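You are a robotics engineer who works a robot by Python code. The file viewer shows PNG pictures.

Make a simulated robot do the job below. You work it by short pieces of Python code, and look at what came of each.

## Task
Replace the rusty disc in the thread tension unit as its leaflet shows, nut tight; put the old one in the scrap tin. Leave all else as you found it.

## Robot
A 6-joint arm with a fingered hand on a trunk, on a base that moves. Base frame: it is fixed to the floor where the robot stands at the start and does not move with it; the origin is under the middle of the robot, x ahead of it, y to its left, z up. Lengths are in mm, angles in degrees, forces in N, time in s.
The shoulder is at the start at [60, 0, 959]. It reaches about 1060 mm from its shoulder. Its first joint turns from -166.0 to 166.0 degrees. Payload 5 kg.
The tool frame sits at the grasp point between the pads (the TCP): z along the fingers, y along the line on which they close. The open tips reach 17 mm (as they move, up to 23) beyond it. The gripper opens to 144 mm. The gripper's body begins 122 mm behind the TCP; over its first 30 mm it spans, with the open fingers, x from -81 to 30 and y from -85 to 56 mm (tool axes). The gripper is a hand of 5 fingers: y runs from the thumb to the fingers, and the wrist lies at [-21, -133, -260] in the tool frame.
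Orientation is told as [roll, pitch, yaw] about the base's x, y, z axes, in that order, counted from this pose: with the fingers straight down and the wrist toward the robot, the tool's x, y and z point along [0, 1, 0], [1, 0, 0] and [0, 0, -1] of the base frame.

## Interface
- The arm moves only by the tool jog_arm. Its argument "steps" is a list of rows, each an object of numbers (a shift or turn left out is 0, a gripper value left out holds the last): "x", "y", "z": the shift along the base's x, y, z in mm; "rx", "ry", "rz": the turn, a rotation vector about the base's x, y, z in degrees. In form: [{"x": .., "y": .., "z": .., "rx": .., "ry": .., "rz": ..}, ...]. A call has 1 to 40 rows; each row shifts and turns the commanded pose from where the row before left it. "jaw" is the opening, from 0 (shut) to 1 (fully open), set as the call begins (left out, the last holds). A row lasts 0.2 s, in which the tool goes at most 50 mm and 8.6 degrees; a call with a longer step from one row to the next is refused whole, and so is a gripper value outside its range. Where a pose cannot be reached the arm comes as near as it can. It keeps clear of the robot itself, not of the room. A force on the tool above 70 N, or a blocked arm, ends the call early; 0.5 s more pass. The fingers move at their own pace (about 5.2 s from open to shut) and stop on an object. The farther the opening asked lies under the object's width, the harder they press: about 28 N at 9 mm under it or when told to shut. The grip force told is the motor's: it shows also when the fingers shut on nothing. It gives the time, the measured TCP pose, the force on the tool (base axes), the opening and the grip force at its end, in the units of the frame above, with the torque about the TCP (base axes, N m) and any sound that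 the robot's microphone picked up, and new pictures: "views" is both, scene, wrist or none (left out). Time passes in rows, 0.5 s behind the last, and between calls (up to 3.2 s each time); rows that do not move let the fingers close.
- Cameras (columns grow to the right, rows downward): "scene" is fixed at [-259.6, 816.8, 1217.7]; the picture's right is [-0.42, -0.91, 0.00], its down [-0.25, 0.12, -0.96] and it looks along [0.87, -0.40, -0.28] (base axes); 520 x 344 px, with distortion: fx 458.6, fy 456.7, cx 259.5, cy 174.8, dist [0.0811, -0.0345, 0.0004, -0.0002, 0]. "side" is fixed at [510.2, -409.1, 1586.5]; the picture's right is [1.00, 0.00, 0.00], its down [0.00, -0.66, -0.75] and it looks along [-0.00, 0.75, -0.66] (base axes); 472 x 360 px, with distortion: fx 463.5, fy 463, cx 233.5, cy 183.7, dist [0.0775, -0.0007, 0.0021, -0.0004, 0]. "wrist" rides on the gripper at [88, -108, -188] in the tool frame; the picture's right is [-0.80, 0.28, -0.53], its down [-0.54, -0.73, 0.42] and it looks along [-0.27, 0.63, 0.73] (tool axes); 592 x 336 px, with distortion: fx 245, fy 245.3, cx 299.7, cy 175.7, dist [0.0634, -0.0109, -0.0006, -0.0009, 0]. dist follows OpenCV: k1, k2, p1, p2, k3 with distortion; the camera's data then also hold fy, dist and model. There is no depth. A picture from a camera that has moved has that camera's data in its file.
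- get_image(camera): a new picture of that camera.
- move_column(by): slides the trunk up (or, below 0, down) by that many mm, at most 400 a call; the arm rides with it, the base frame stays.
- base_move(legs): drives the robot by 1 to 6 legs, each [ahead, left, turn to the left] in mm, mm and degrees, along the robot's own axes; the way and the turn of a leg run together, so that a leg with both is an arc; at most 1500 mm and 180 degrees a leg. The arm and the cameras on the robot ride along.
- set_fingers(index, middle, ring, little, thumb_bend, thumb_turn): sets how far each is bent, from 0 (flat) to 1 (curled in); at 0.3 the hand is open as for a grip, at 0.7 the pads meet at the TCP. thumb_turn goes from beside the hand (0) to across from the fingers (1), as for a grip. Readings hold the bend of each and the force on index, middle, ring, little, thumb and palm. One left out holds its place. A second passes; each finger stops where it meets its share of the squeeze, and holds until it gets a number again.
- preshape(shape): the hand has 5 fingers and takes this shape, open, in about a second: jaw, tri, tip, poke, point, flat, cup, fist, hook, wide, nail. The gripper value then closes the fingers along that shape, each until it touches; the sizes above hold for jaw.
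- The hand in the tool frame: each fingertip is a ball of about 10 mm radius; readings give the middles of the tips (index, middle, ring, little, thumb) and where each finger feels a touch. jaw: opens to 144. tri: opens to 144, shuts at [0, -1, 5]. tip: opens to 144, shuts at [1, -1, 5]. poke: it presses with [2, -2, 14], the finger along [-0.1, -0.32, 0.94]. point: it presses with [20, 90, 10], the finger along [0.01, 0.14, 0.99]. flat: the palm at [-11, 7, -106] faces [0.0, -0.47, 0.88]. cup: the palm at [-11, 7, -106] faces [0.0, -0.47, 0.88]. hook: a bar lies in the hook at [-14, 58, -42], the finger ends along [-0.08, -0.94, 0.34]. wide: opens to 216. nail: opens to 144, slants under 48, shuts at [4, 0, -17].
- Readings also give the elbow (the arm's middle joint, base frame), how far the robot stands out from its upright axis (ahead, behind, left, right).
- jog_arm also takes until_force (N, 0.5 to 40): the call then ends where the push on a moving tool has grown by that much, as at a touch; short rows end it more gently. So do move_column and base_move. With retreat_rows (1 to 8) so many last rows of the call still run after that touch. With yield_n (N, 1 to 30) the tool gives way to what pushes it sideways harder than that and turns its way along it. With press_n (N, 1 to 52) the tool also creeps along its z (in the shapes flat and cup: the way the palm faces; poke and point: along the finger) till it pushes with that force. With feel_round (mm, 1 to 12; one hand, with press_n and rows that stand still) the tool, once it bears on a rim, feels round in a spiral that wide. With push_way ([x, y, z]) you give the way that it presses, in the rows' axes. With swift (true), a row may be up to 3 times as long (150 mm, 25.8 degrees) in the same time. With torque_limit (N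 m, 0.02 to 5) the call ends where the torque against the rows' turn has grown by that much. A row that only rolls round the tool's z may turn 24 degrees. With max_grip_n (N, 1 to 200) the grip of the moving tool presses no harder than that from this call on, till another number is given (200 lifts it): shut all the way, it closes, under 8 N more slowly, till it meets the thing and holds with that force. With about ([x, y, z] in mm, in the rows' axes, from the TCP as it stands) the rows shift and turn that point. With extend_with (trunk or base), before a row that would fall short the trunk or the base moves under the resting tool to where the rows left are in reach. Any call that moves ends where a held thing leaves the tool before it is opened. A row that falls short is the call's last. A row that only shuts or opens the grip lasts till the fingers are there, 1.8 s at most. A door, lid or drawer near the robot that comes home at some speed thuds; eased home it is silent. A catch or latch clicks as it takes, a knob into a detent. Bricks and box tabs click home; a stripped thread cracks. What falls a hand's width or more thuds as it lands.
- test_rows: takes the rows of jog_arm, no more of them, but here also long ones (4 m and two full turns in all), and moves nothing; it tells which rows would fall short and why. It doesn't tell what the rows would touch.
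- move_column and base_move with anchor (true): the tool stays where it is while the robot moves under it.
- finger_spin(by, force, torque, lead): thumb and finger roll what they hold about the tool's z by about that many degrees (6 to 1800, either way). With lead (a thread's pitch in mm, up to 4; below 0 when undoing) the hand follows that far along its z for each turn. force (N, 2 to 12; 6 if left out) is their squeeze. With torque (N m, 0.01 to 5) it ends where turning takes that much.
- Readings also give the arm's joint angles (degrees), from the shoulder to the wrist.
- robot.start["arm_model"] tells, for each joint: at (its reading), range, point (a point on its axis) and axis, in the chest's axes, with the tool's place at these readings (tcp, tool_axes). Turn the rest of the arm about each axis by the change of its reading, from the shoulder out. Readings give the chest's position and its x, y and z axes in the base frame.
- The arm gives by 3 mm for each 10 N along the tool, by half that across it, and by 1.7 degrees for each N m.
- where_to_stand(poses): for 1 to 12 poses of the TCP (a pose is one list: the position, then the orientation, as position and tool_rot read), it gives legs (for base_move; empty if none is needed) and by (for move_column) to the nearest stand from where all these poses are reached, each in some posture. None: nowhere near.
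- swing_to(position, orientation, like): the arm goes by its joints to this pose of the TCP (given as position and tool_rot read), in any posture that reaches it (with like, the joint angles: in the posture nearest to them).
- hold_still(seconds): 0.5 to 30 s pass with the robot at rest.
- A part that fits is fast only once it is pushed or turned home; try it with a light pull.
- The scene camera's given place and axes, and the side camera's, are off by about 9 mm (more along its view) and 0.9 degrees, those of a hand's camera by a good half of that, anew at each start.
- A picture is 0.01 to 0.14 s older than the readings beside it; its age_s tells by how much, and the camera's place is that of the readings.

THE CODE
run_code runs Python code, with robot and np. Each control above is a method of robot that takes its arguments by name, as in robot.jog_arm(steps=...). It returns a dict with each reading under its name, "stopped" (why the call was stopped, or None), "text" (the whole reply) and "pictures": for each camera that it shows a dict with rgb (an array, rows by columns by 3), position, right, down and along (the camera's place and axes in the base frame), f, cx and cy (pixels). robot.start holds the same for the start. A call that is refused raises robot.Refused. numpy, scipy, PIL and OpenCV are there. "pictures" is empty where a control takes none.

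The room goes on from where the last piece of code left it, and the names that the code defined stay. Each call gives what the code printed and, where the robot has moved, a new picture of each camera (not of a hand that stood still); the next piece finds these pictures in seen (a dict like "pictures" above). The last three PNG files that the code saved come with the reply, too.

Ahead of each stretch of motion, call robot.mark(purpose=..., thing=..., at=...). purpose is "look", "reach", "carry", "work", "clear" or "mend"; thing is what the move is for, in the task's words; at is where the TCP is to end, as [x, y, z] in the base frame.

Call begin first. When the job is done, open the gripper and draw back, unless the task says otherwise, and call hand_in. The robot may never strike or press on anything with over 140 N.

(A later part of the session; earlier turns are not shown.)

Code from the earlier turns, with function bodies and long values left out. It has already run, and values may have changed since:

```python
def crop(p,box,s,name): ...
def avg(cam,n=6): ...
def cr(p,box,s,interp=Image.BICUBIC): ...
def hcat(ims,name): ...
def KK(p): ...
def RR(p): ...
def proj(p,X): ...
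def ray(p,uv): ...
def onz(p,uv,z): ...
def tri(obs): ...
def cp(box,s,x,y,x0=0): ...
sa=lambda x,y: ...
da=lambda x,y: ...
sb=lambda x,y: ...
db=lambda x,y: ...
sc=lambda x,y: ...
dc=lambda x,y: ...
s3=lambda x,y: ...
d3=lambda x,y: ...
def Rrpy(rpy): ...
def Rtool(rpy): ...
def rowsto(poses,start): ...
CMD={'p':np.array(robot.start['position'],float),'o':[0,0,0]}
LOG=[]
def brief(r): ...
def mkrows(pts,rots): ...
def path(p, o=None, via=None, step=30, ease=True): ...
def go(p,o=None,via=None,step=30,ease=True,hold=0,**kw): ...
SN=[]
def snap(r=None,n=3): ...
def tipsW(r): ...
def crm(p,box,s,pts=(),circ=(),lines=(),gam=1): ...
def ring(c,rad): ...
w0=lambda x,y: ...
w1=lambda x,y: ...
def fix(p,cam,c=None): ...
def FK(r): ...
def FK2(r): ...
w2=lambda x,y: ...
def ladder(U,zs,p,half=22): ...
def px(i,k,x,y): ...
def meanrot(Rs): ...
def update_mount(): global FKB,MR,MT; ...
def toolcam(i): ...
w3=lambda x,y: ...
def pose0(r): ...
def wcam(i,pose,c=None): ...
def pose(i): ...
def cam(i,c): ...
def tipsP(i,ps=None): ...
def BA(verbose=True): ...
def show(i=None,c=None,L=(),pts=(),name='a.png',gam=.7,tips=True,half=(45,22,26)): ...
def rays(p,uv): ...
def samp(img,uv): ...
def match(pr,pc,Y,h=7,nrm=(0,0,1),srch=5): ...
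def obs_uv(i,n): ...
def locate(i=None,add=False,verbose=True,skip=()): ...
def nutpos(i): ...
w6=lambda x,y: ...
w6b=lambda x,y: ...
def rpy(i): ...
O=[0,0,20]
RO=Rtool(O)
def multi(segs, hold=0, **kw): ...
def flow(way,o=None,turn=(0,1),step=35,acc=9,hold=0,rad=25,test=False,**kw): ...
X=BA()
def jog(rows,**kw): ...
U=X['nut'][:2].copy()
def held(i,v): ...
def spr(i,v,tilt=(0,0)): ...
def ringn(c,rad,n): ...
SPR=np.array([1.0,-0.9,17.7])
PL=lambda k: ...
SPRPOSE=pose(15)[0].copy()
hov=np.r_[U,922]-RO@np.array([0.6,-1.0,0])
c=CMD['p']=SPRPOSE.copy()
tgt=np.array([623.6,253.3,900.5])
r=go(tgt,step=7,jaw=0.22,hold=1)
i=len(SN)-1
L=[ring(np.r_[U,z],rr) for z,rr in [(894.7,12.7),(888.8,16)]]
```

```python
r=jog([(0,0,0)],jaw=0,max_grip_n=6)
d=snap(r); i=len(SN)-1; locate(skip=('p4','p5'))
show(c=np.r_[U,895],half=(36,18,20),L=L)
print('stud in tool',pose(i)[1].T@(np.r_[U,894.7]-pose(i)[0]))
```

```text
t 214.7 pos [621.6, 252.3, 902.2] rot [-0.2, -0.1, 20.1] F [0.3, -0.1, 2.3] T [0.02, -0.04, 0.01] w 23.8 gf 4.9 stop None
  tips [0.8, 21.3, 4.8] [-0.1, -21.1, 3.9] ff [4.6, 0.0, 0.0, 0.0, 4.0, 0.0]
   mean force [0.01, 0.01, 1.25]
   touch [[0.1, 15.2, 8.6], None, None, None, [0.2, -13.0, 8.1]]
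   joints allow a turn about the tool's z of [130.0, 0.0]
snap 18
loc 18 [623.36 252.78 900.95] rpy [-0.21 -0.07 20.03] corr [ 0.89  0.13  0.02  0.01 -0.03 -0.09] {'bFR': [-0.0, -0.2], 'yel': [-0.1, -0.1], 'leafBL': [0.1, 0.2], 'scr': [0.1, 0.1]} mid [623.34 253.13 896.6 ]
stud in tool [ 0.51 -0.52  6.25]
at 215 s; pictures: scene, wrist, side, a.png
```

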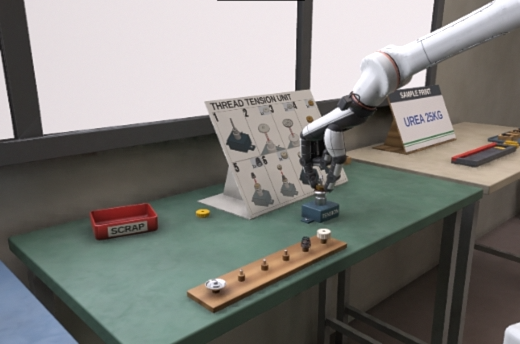

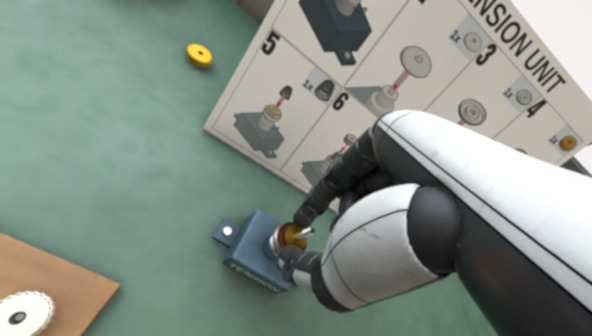

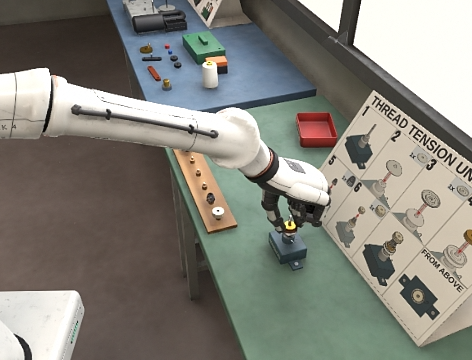

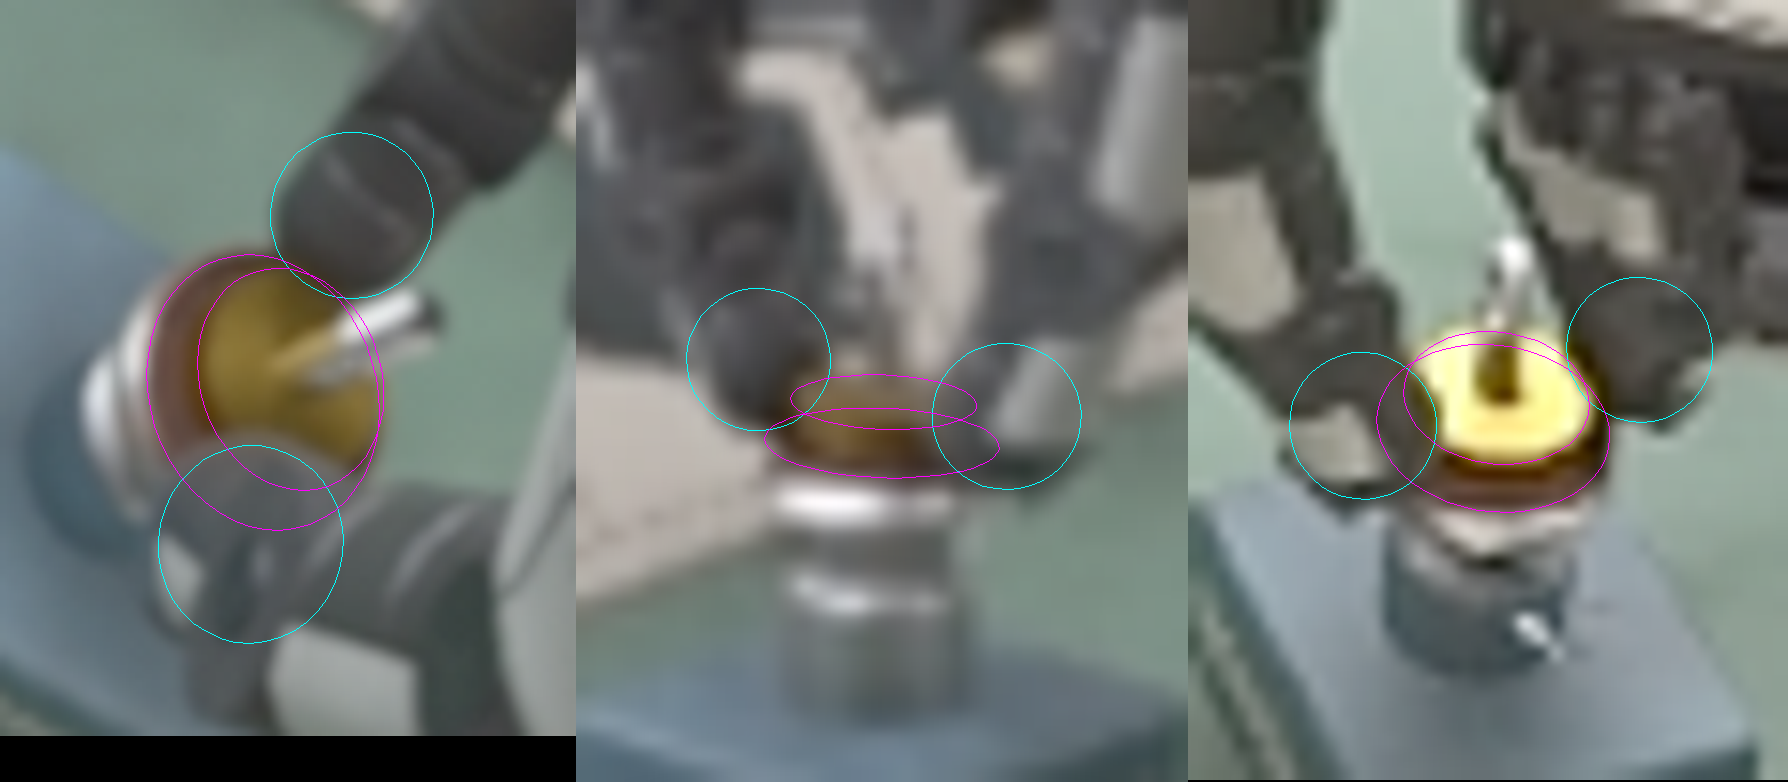

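```python
WSH=pose(18)[1].T@(np.r_[U,894.7]-pose(18)[0])
robot.mark(purpose='carry',thing='brass washer, to a free peg',at=(np.r_[X['p3'][:2],847]-RO@WSH).tolist())
r=jog([(0,0,1),(0,0,2),(0,0,3),(0,0,4),(0,0,4)])
d=snap(r); i=len(SN)-1; locate(skip=('p4','p5'))
def wsh(i,v,h=8): B=held(i,v); return [ring(B,12.7),ring(B-[0,0,h],12.7)]
show(c=np.r_[U,902],half=(33,18,18),L=wsh(i,WSH),tips=False)
show(c=np.r_[U,902],half=(33,18,18),tips=False,name='b.png')
```

```text
t 216.2 pos [623.3, 251.5, 916.6] rot [-0.2, -0.1, 20.1] F [2.2, 1.1, 1.3] T [-0.01, 0.05, 0.01] w 22.0 gf 6.1 stop None
  tips [0.8, 18.1, 5.5] [0.3, -15.7, 2.4] ff [2.3, 0.1, 0.1, 0.0, 1.3, 0.1]
   touch [[1.0, 9.9, 7.0], None, None, None, [-0.3, -11.3, 11.9]]
   joints allow a turn about the tool's z of [130.0, 0.0]
snap 19
loc 19 [623.85 251.73 915.98] rpy [-0.3  -0.04 20.04] corr [ 0.55 -0.65 -0.62 -0.1  -0.   -0.1 ] {'bFR': [0.0, -0.1], 'yel': [-0.0, 0.0], 'leafBL': [0.1, 0.0], 'scr': [-0.0, 0.1]} mid [624.79 252.64 912.03]
at 216 s; pictures: scene, wrist, side, a.png, b.png
```

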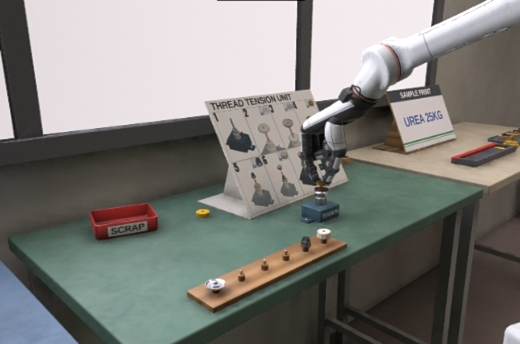

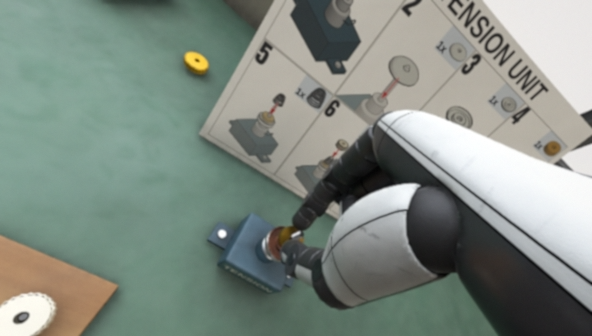

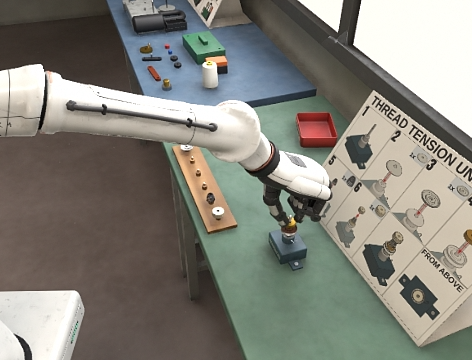

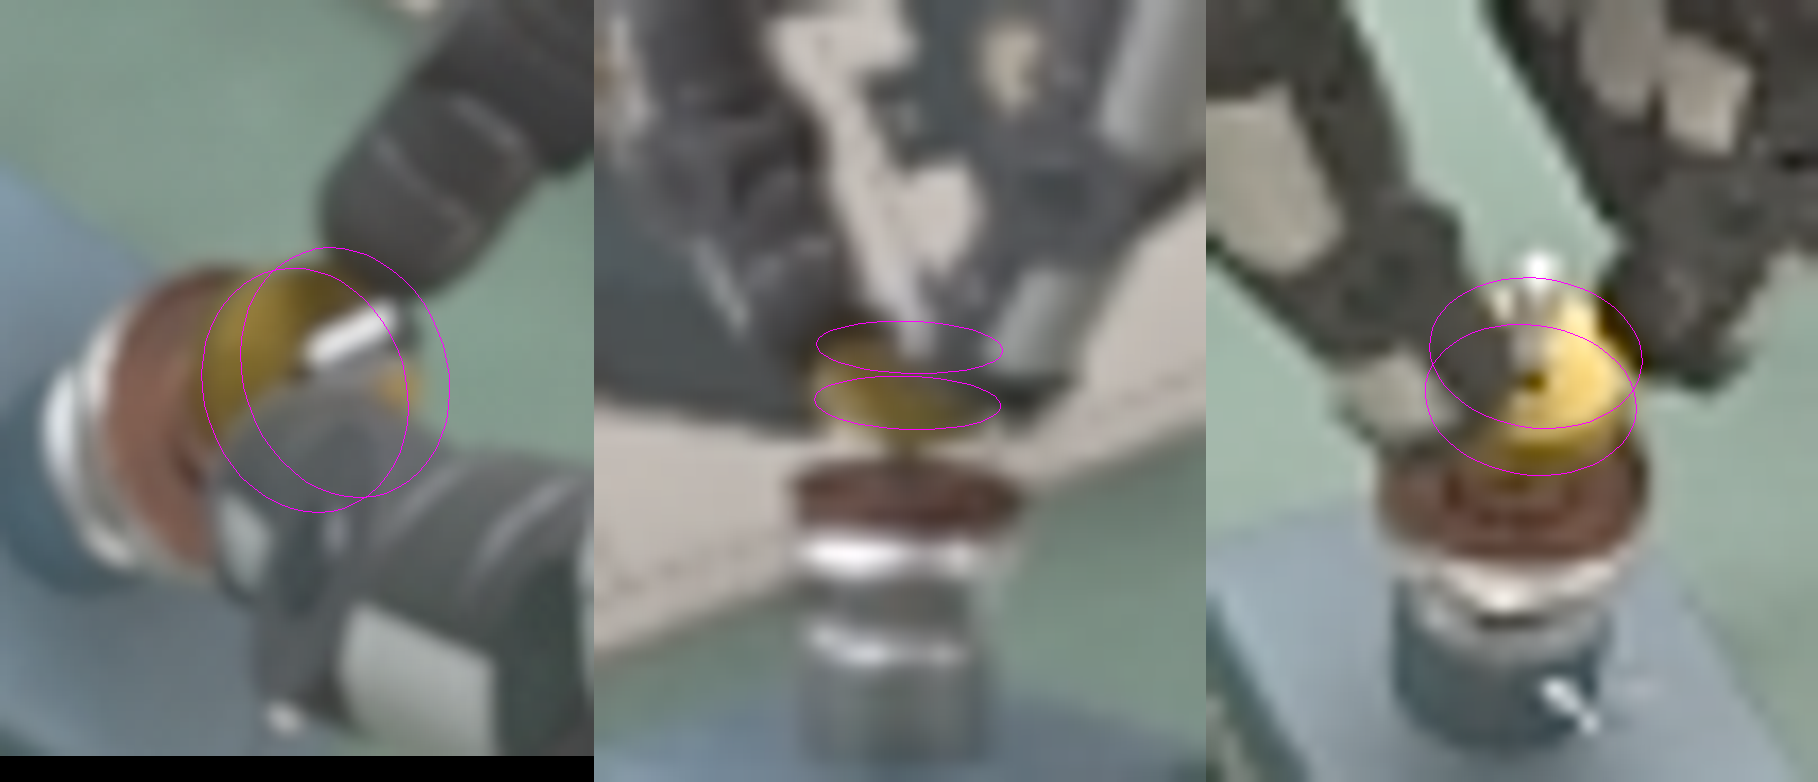

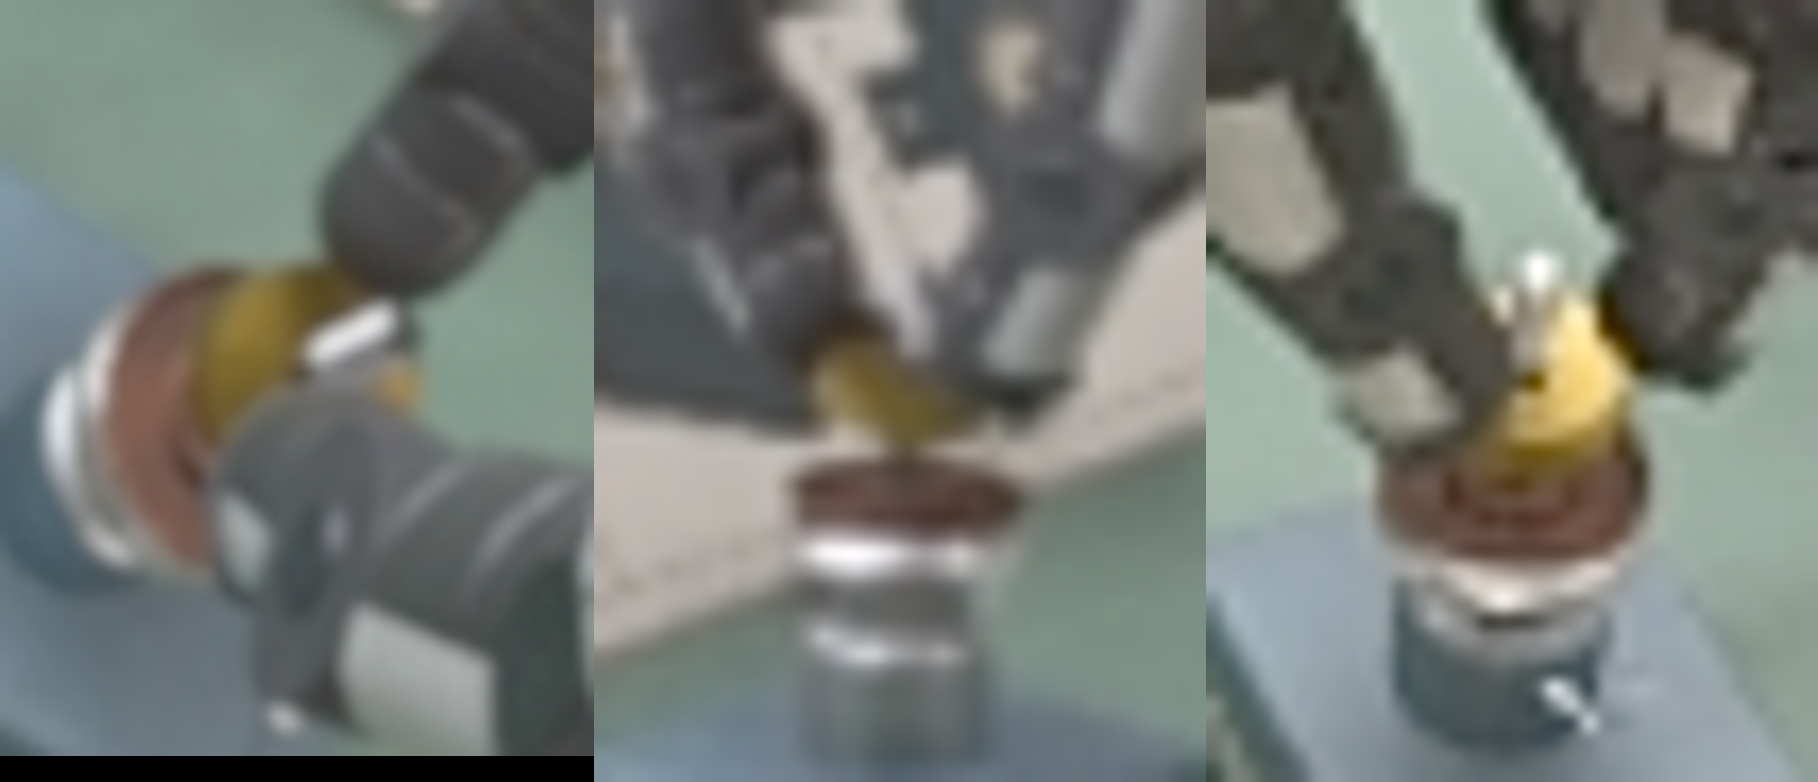

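```python
robot.mark(purpose='mend',thing='brass washer, set back on the stud to grip it anew',at=[623.6,252.5,909])
r=jog([(-.1,.3,-3),(-.1,.3,-4)],jaw=0.25)
r=robot.preshape(shape='nail'); LOG.append(r); brief(r); print(r['fingertips'],r['bend'])
d=snap(r); i=len(SN)-1; locate(skip=('p4','p5'))
show(c=np.r_[U,895],half=(33,18,18),L=L,tips=False)
```

```text
t 217.2 pos [621.5, 252.6, 906.9] rot [-0.2, 0.0, 20.1] F [0.2, -0.5, -1.3] T [0.02, 0.01, -0.03] w 35.1 gf 0.1 stop None
  tips [-0.3, 29.8, 6.5] [0.3, -29.0, 4.1] ff [0.1, 0.1, 0.0, 0.0, 0.0, 0.0]
   joints allow a turn about the tool's z of [130.0, 0.0]
t 218.1 pos [621.6, 252.6, 907.1] rot [-0.2, 0.0, 20.1] F [-0.4, 0.1, 0.4] T [-0.01, -0.04, 0.0] w 133.5 gf 0.1 stop None
  tips [-0.4, 79.0, 3.3] [-0.1, -80.8, 3.3] ff [0.0, 0.0, 0.1, 0.0, 0.0, 0.0]
[[-0.4, 79.0, 3.3], [-11.8, -5.1, -66.7], [-34.1, -10.0, -79.9], [-52.4, -11.2, -88.3], [-0.1, -80.8, 3.3]] [0.31, 0.93, 0.95, 0.96, 0.31, 1.0]
snap 20
loc 20 [623.78 253.54 907.17] rpy [-0.23  0.02 20.04] corr [ 1.55 -0.32  0.04 -0.02 -0.04 -0.1 ] {'bFR': [-0.0, -0.2], 'yel': [-0.1, -0.0], 'leafBL': [0.1, 0.1], 'scr': [0.1, 0.2]} mid [623.03 252.98 903.87]
at 220 s; pictures: scene, wrist, side, a.png
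```

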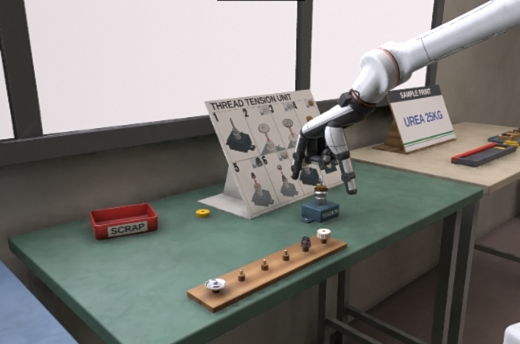

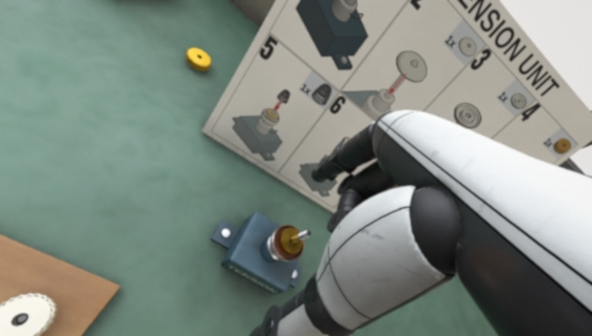

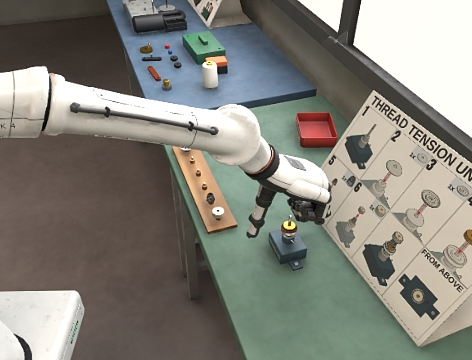

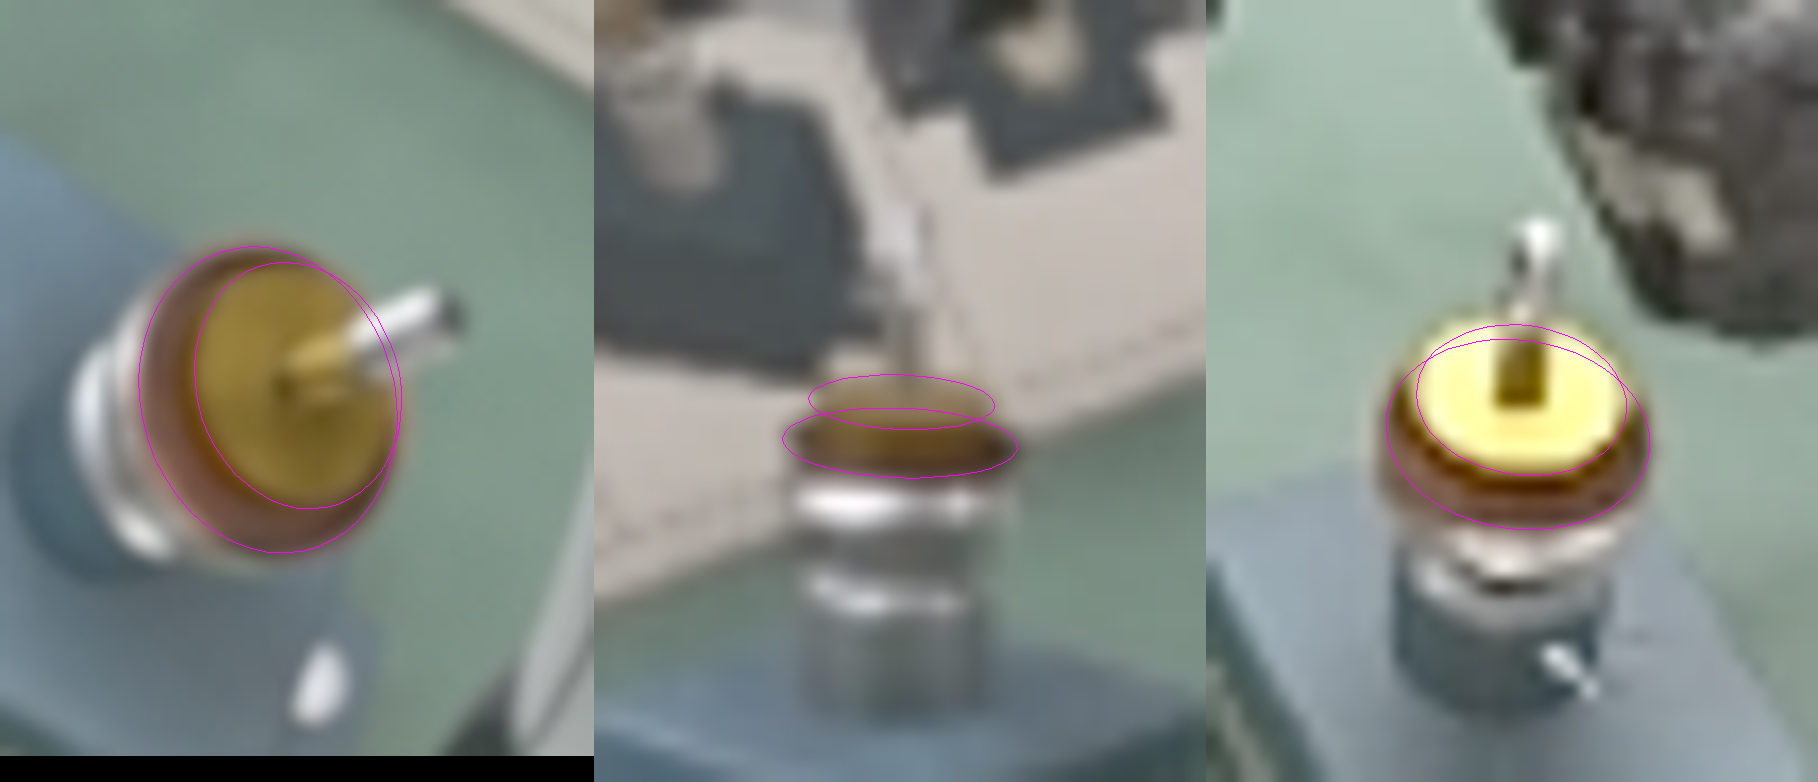

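```python
robot.mark(purpose='reach',thing='brass washer',at=[624,251,890])
r=jog([(0,0,0)]*3,jaw=0.25,max_grip_n=200)
print(r['fingertips'],r['bend'])
d=snap(r); i=len(SN)-1; locate(skip=('p4','p5'))
show(half=(55,27,32),L=L)
show(half=(55,27,32),tips=False,name='b.png',gam=.55)
```

```text
t 223.2 pos [621.6, 252.6, 907.1] rot [-0.2, 0.0, 20.1] F [0.5, 0.0, -0.3] T [0.0, -0.01, 0.0] w 36.4 gf 0.1 stop None
  tips [2.3, 27.8, -15.3] [3.1, -30.6, -17.8] ff [0.1, 0.0, 0.1, 0.0, 0.0, 0.1]
   mean force [-0.17, 0.13, 0.03]
   joints allow a turn about the tool's z of [130.0, 0.0]
[[2.3, 27.8, -15.3], [-13.3, -5.9, -66.8], [-35.2, -9.5, -77.0], [-52.4, -11.2, -88.3], [3.1, -30.6, -17.8]] [0.71, 0.93, 0.95, 0.96, 0.48, 1.0]
snap 21
loc 21 [623.78 253.45 906.99] rpy [-0.22  0.03 20.01] corr [ 1.29  0.18 -0.14 -0.02 -0.02 -0.08] {'bFR': [0.0, -0.2], 'yel': [-0.0, -0.0], 'leafBL': [-0.1, 0.1], 'scr': [0.1, 0.2]} mid [621.53 255.57 923.53]
at 223 s; pictures: scene, wrist, side, a.png, b.png
```

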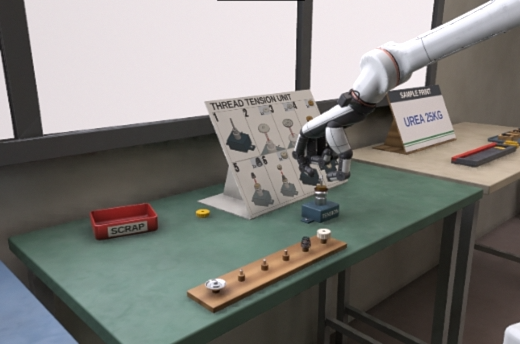

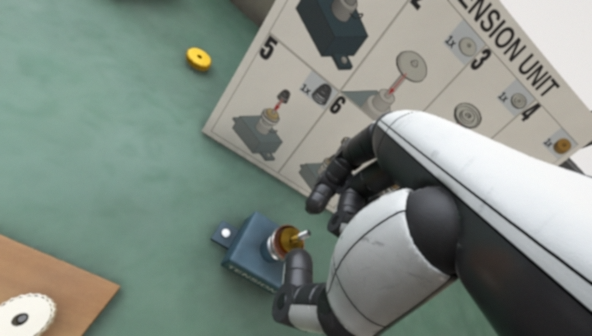

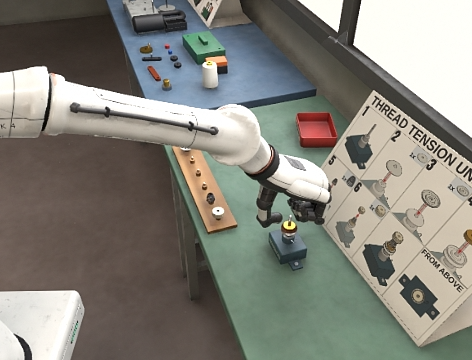

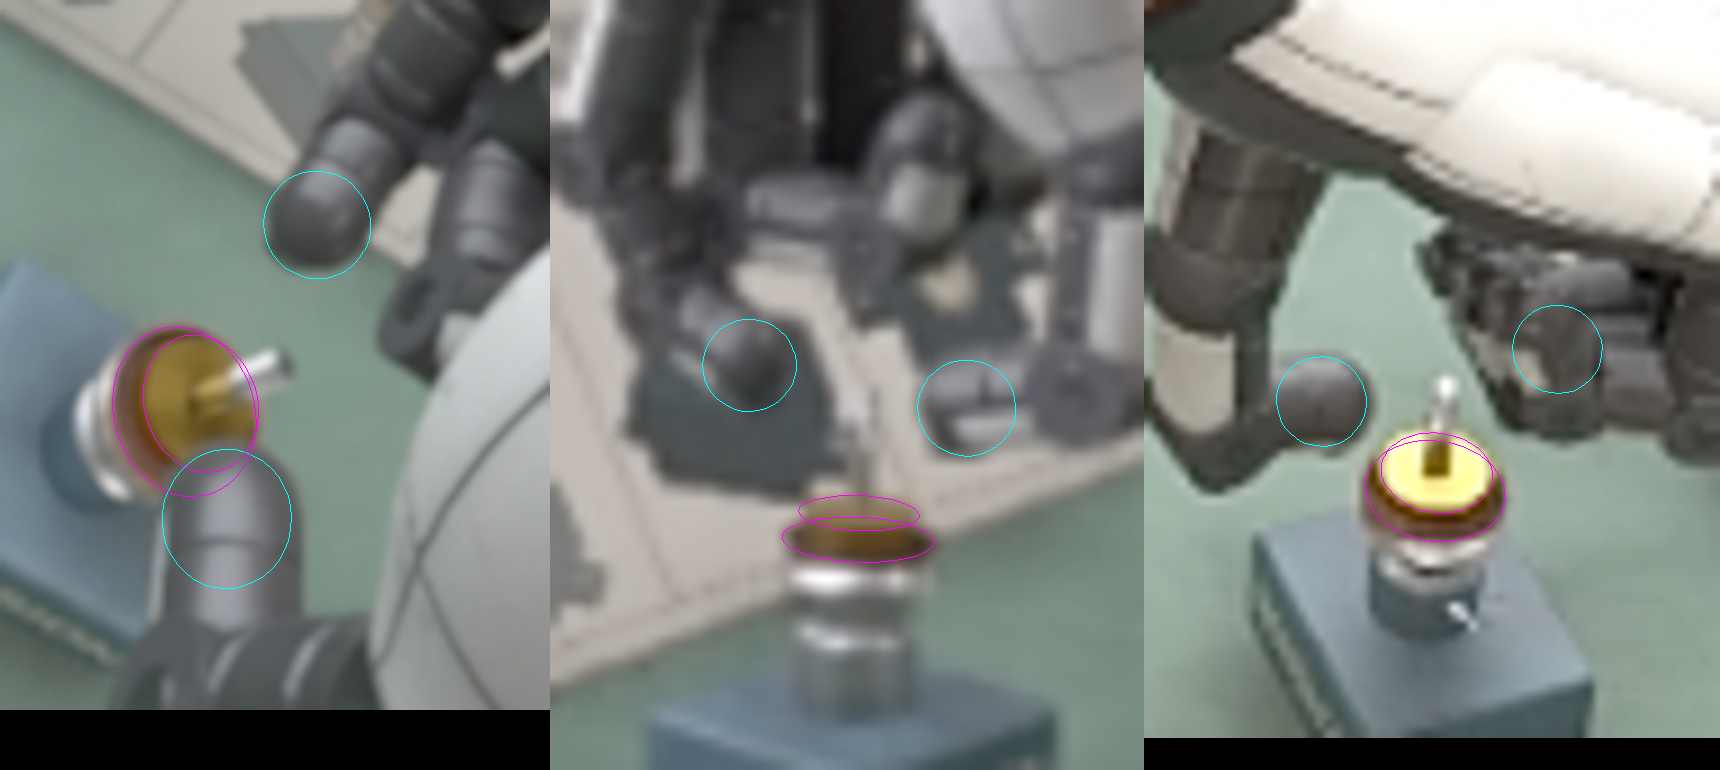

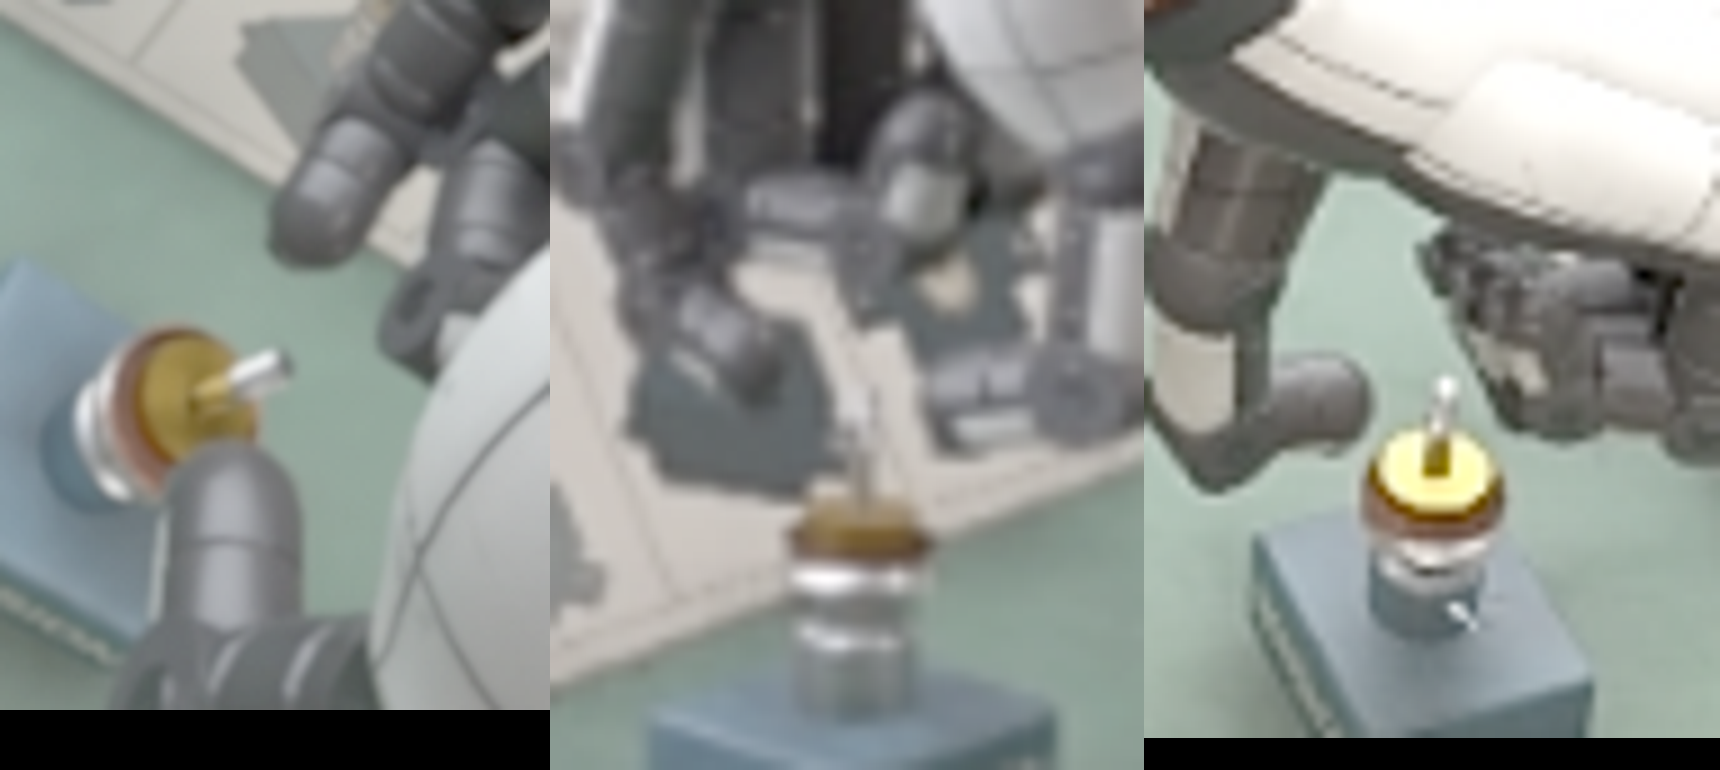

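```python
def totool(i,Y): return pose(i)[1].T@(Y-pose(i)[0])
# snap 13 boxes: last show() on it
Y=tri([(cam(13,'scene'),px(13,'scene',1133,372)),(cam(13,'side'),px(13,'side',1387,458))]); print(Y,totool(13,Y[0]),SN[13]['r']['fingertips'][4])
def onx(i,k,uv,x):
    p=cam(i,k); o=totool(i,p['position']); dd=pose(i)[1].T@ray(p,uv); return o+dd*(x-o[0])/dd[0]
for x in (4,6,8): print(x,onx(13,'scene',px(13,'scene',1061,438),x),onx(13,'side',px(13,'side',1387,458),-x))
def zoom(i,k,c,h,s,gam=.6,**kw):
    p=cam(i,k);u,v=np.round(proj(p,c)).astype(int);box=(u-h,v-h,u+h,v+h);print(i,k,box,s);return crm(p,box,s,gam=gam,**kw)
t=tipsP(21)
hcat([zoom(21,'scene',t[1],15,20,pts=[t[1]]),zoom(21,'side',t[1],15,20,pts=[t[1]]),zoom(21,'scene',t[0],15,20,gam=.5,pts=[t[0]])],'a.png')
t=tipsP(10)
hcat([zoom(10,'scene',t[1],15,20,pts=[t[1]]),zoom(10,'side',t[1],15,20,pts=[t[1]]),zoom(10,'side',t[0],15,20,pts=[t[0]])],'b.png')
```

```text
(array([438.08, 371.41, 863.94]), [array([0., 0.]), array([ 0., -0.])]) [-11.19 -23.2   10.44] [-1.8, -17.3, 2.9]
4 [  4.   -25.23  13.06] [ -4.   -21.27  17.22]
6 [  6.   -26.81  11.93] [ -6.   -21.81  15.33]
8 [  8.   -28.38  10.8 ] [ -8.   -22.35  13.45]
21 scene (np.int64(315), np.int64(162), np.int64(345), np.int64(192)) 20
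21 side (np.int64(261), np.int64(202), np.int64(291), np.int64(232)) 20
21 scene (np.int64(296), np.int64(158), np.int64(326), np.int64(188)) 20
10 scene (np.int64(316), np.int64(160), np.int64(346), np.int64(190)) 20
10 side (np.int64(263), np.int64(202), np.int64(293), np.int64(232)) 20
10 side (np.int64(288), np.int64(195), np.int64(318), np.int64(225)) 20
at 223 s; pictures: a.png, b.png
```

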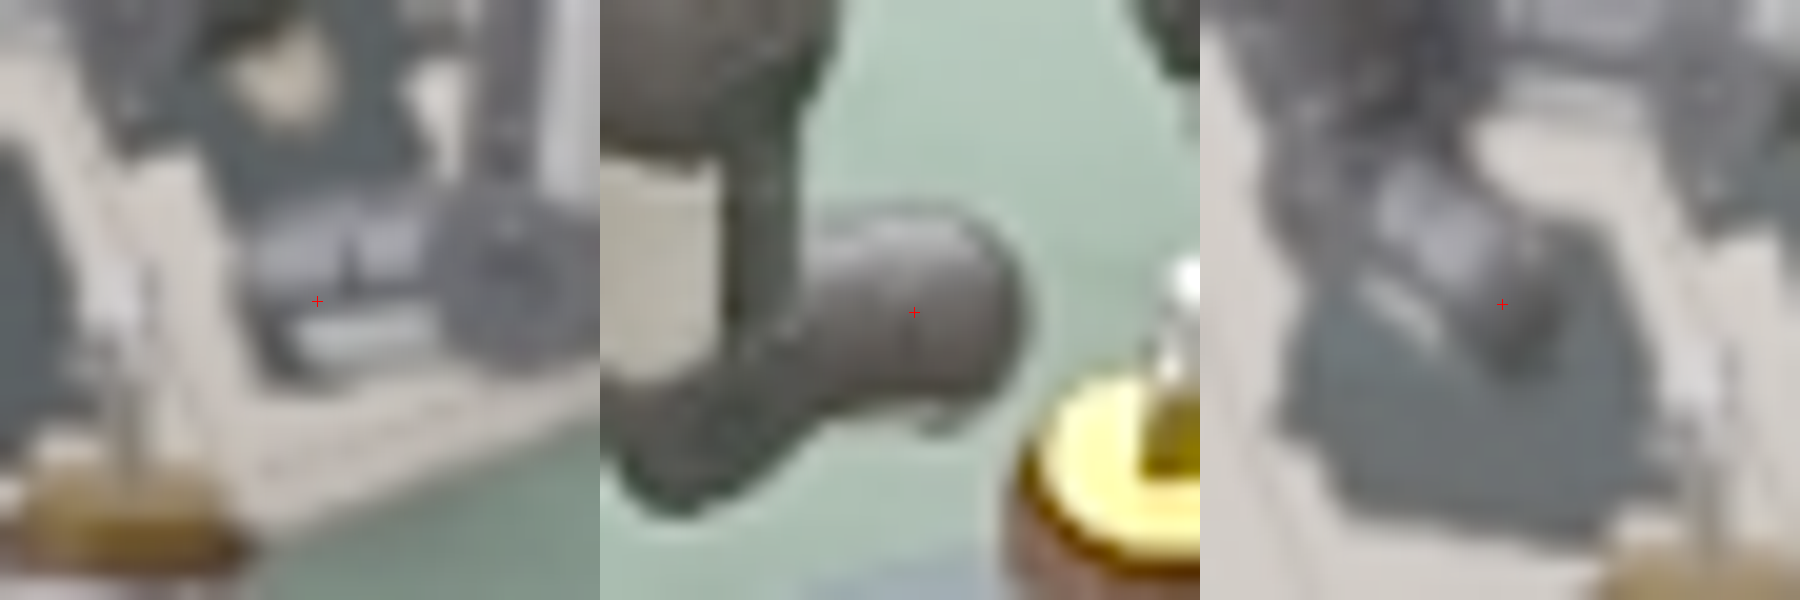

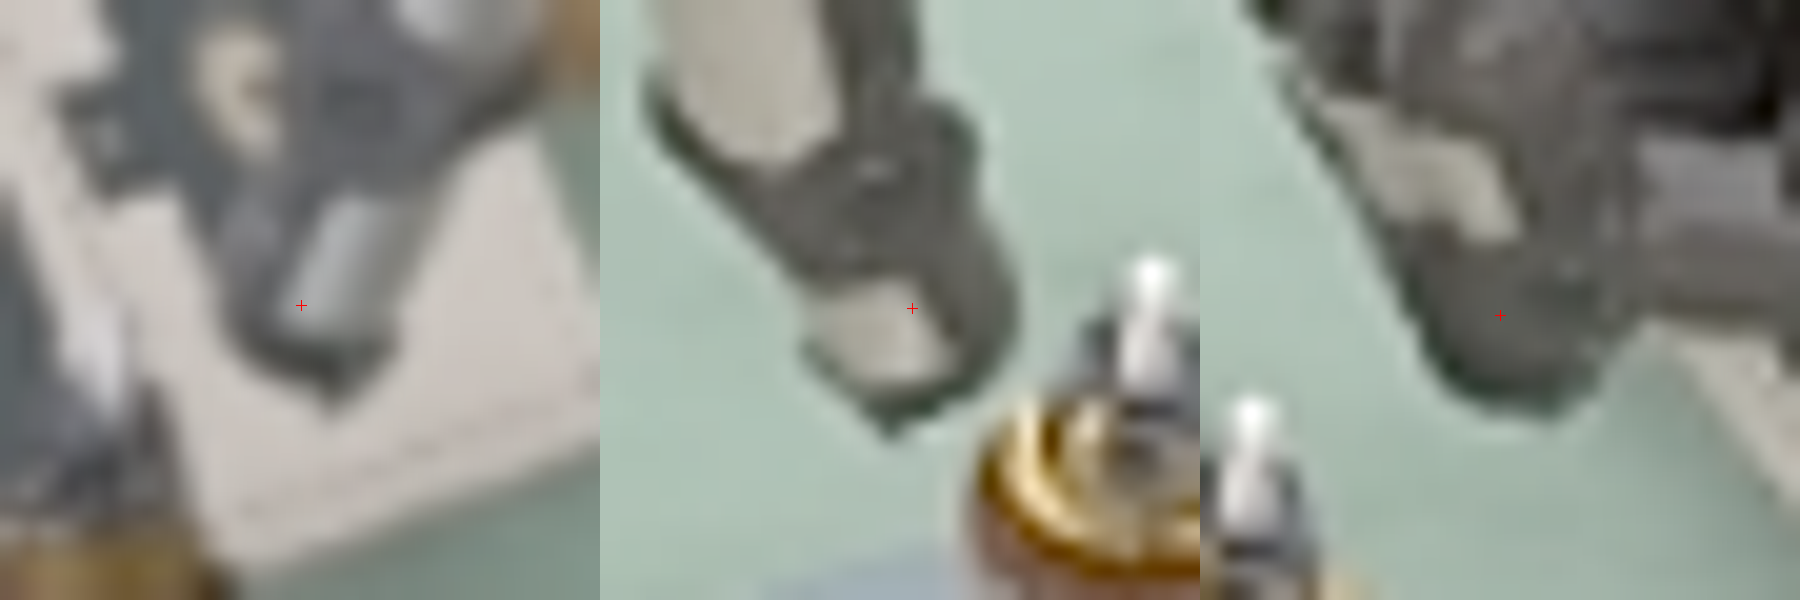

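```python
O2=[0,-2.5,20]; R2=Rtool(O2); NM=np.array([2.9,-1.0,-17.0])
tgt=np.r_[U,894.3]-R2@NM; print(tgt)
robot.mark(purpose='reach',thing='brass washer',at=tgt.tolist())
CMD['o']=[0,0,20]
r=go(tgt,O2,step=8,hold=1)
d=snap(r); i=len(SN)-1; locate(skip=('p4','p5'))
print('washer top in tool',totool(i,np.r_[U,894.7]),tipsP(i))
show(c=np.r_[U,895],half=(46,23,25),L=L)
show(c=np.r_[U,895],half=(46,23,25),tips=False,name='b.png',gam=.55)
```

```text
[625.34 250.92 877.36]
t 224.8 pos [624.6, 249.3, 879.1] rot [-0.4, -2.4, 20.2] F [0.6, 1.0, -0.1] T [0.01, 0.01, 0.0] w 36.8 gf 0.0 stop None
  tips [3.8, 28.7, -16.2] [3.9, -29.3, -18.0] ff [0.0, 0.0, 0.0, 0.0, 0.1, 0.0]
   joints allow a turn about the tool's z of [0.0, 0.0]
snap 22
loc 22 [624.78 250.02 878.19] rpy [-0.39 -2.38 20.16] corr [ 0.63  0.06 -0.51 -0.03 -0.   -0.02] {'bFR': [0.2, -0.4], 'yel': [-0.2, -0.2], 'leafBL': [0.1, 0.5], 'scr': [-0.2, 0.3]} mid [622.47 253.39 895.24]
washer top in tool [  3.45  -0.21 -16.55] [[649.72 263.34 895.54]
 [595.21 243.45 894.94]]
at 225 s; pictures: scene, wrist, side, a.png, b.png
```

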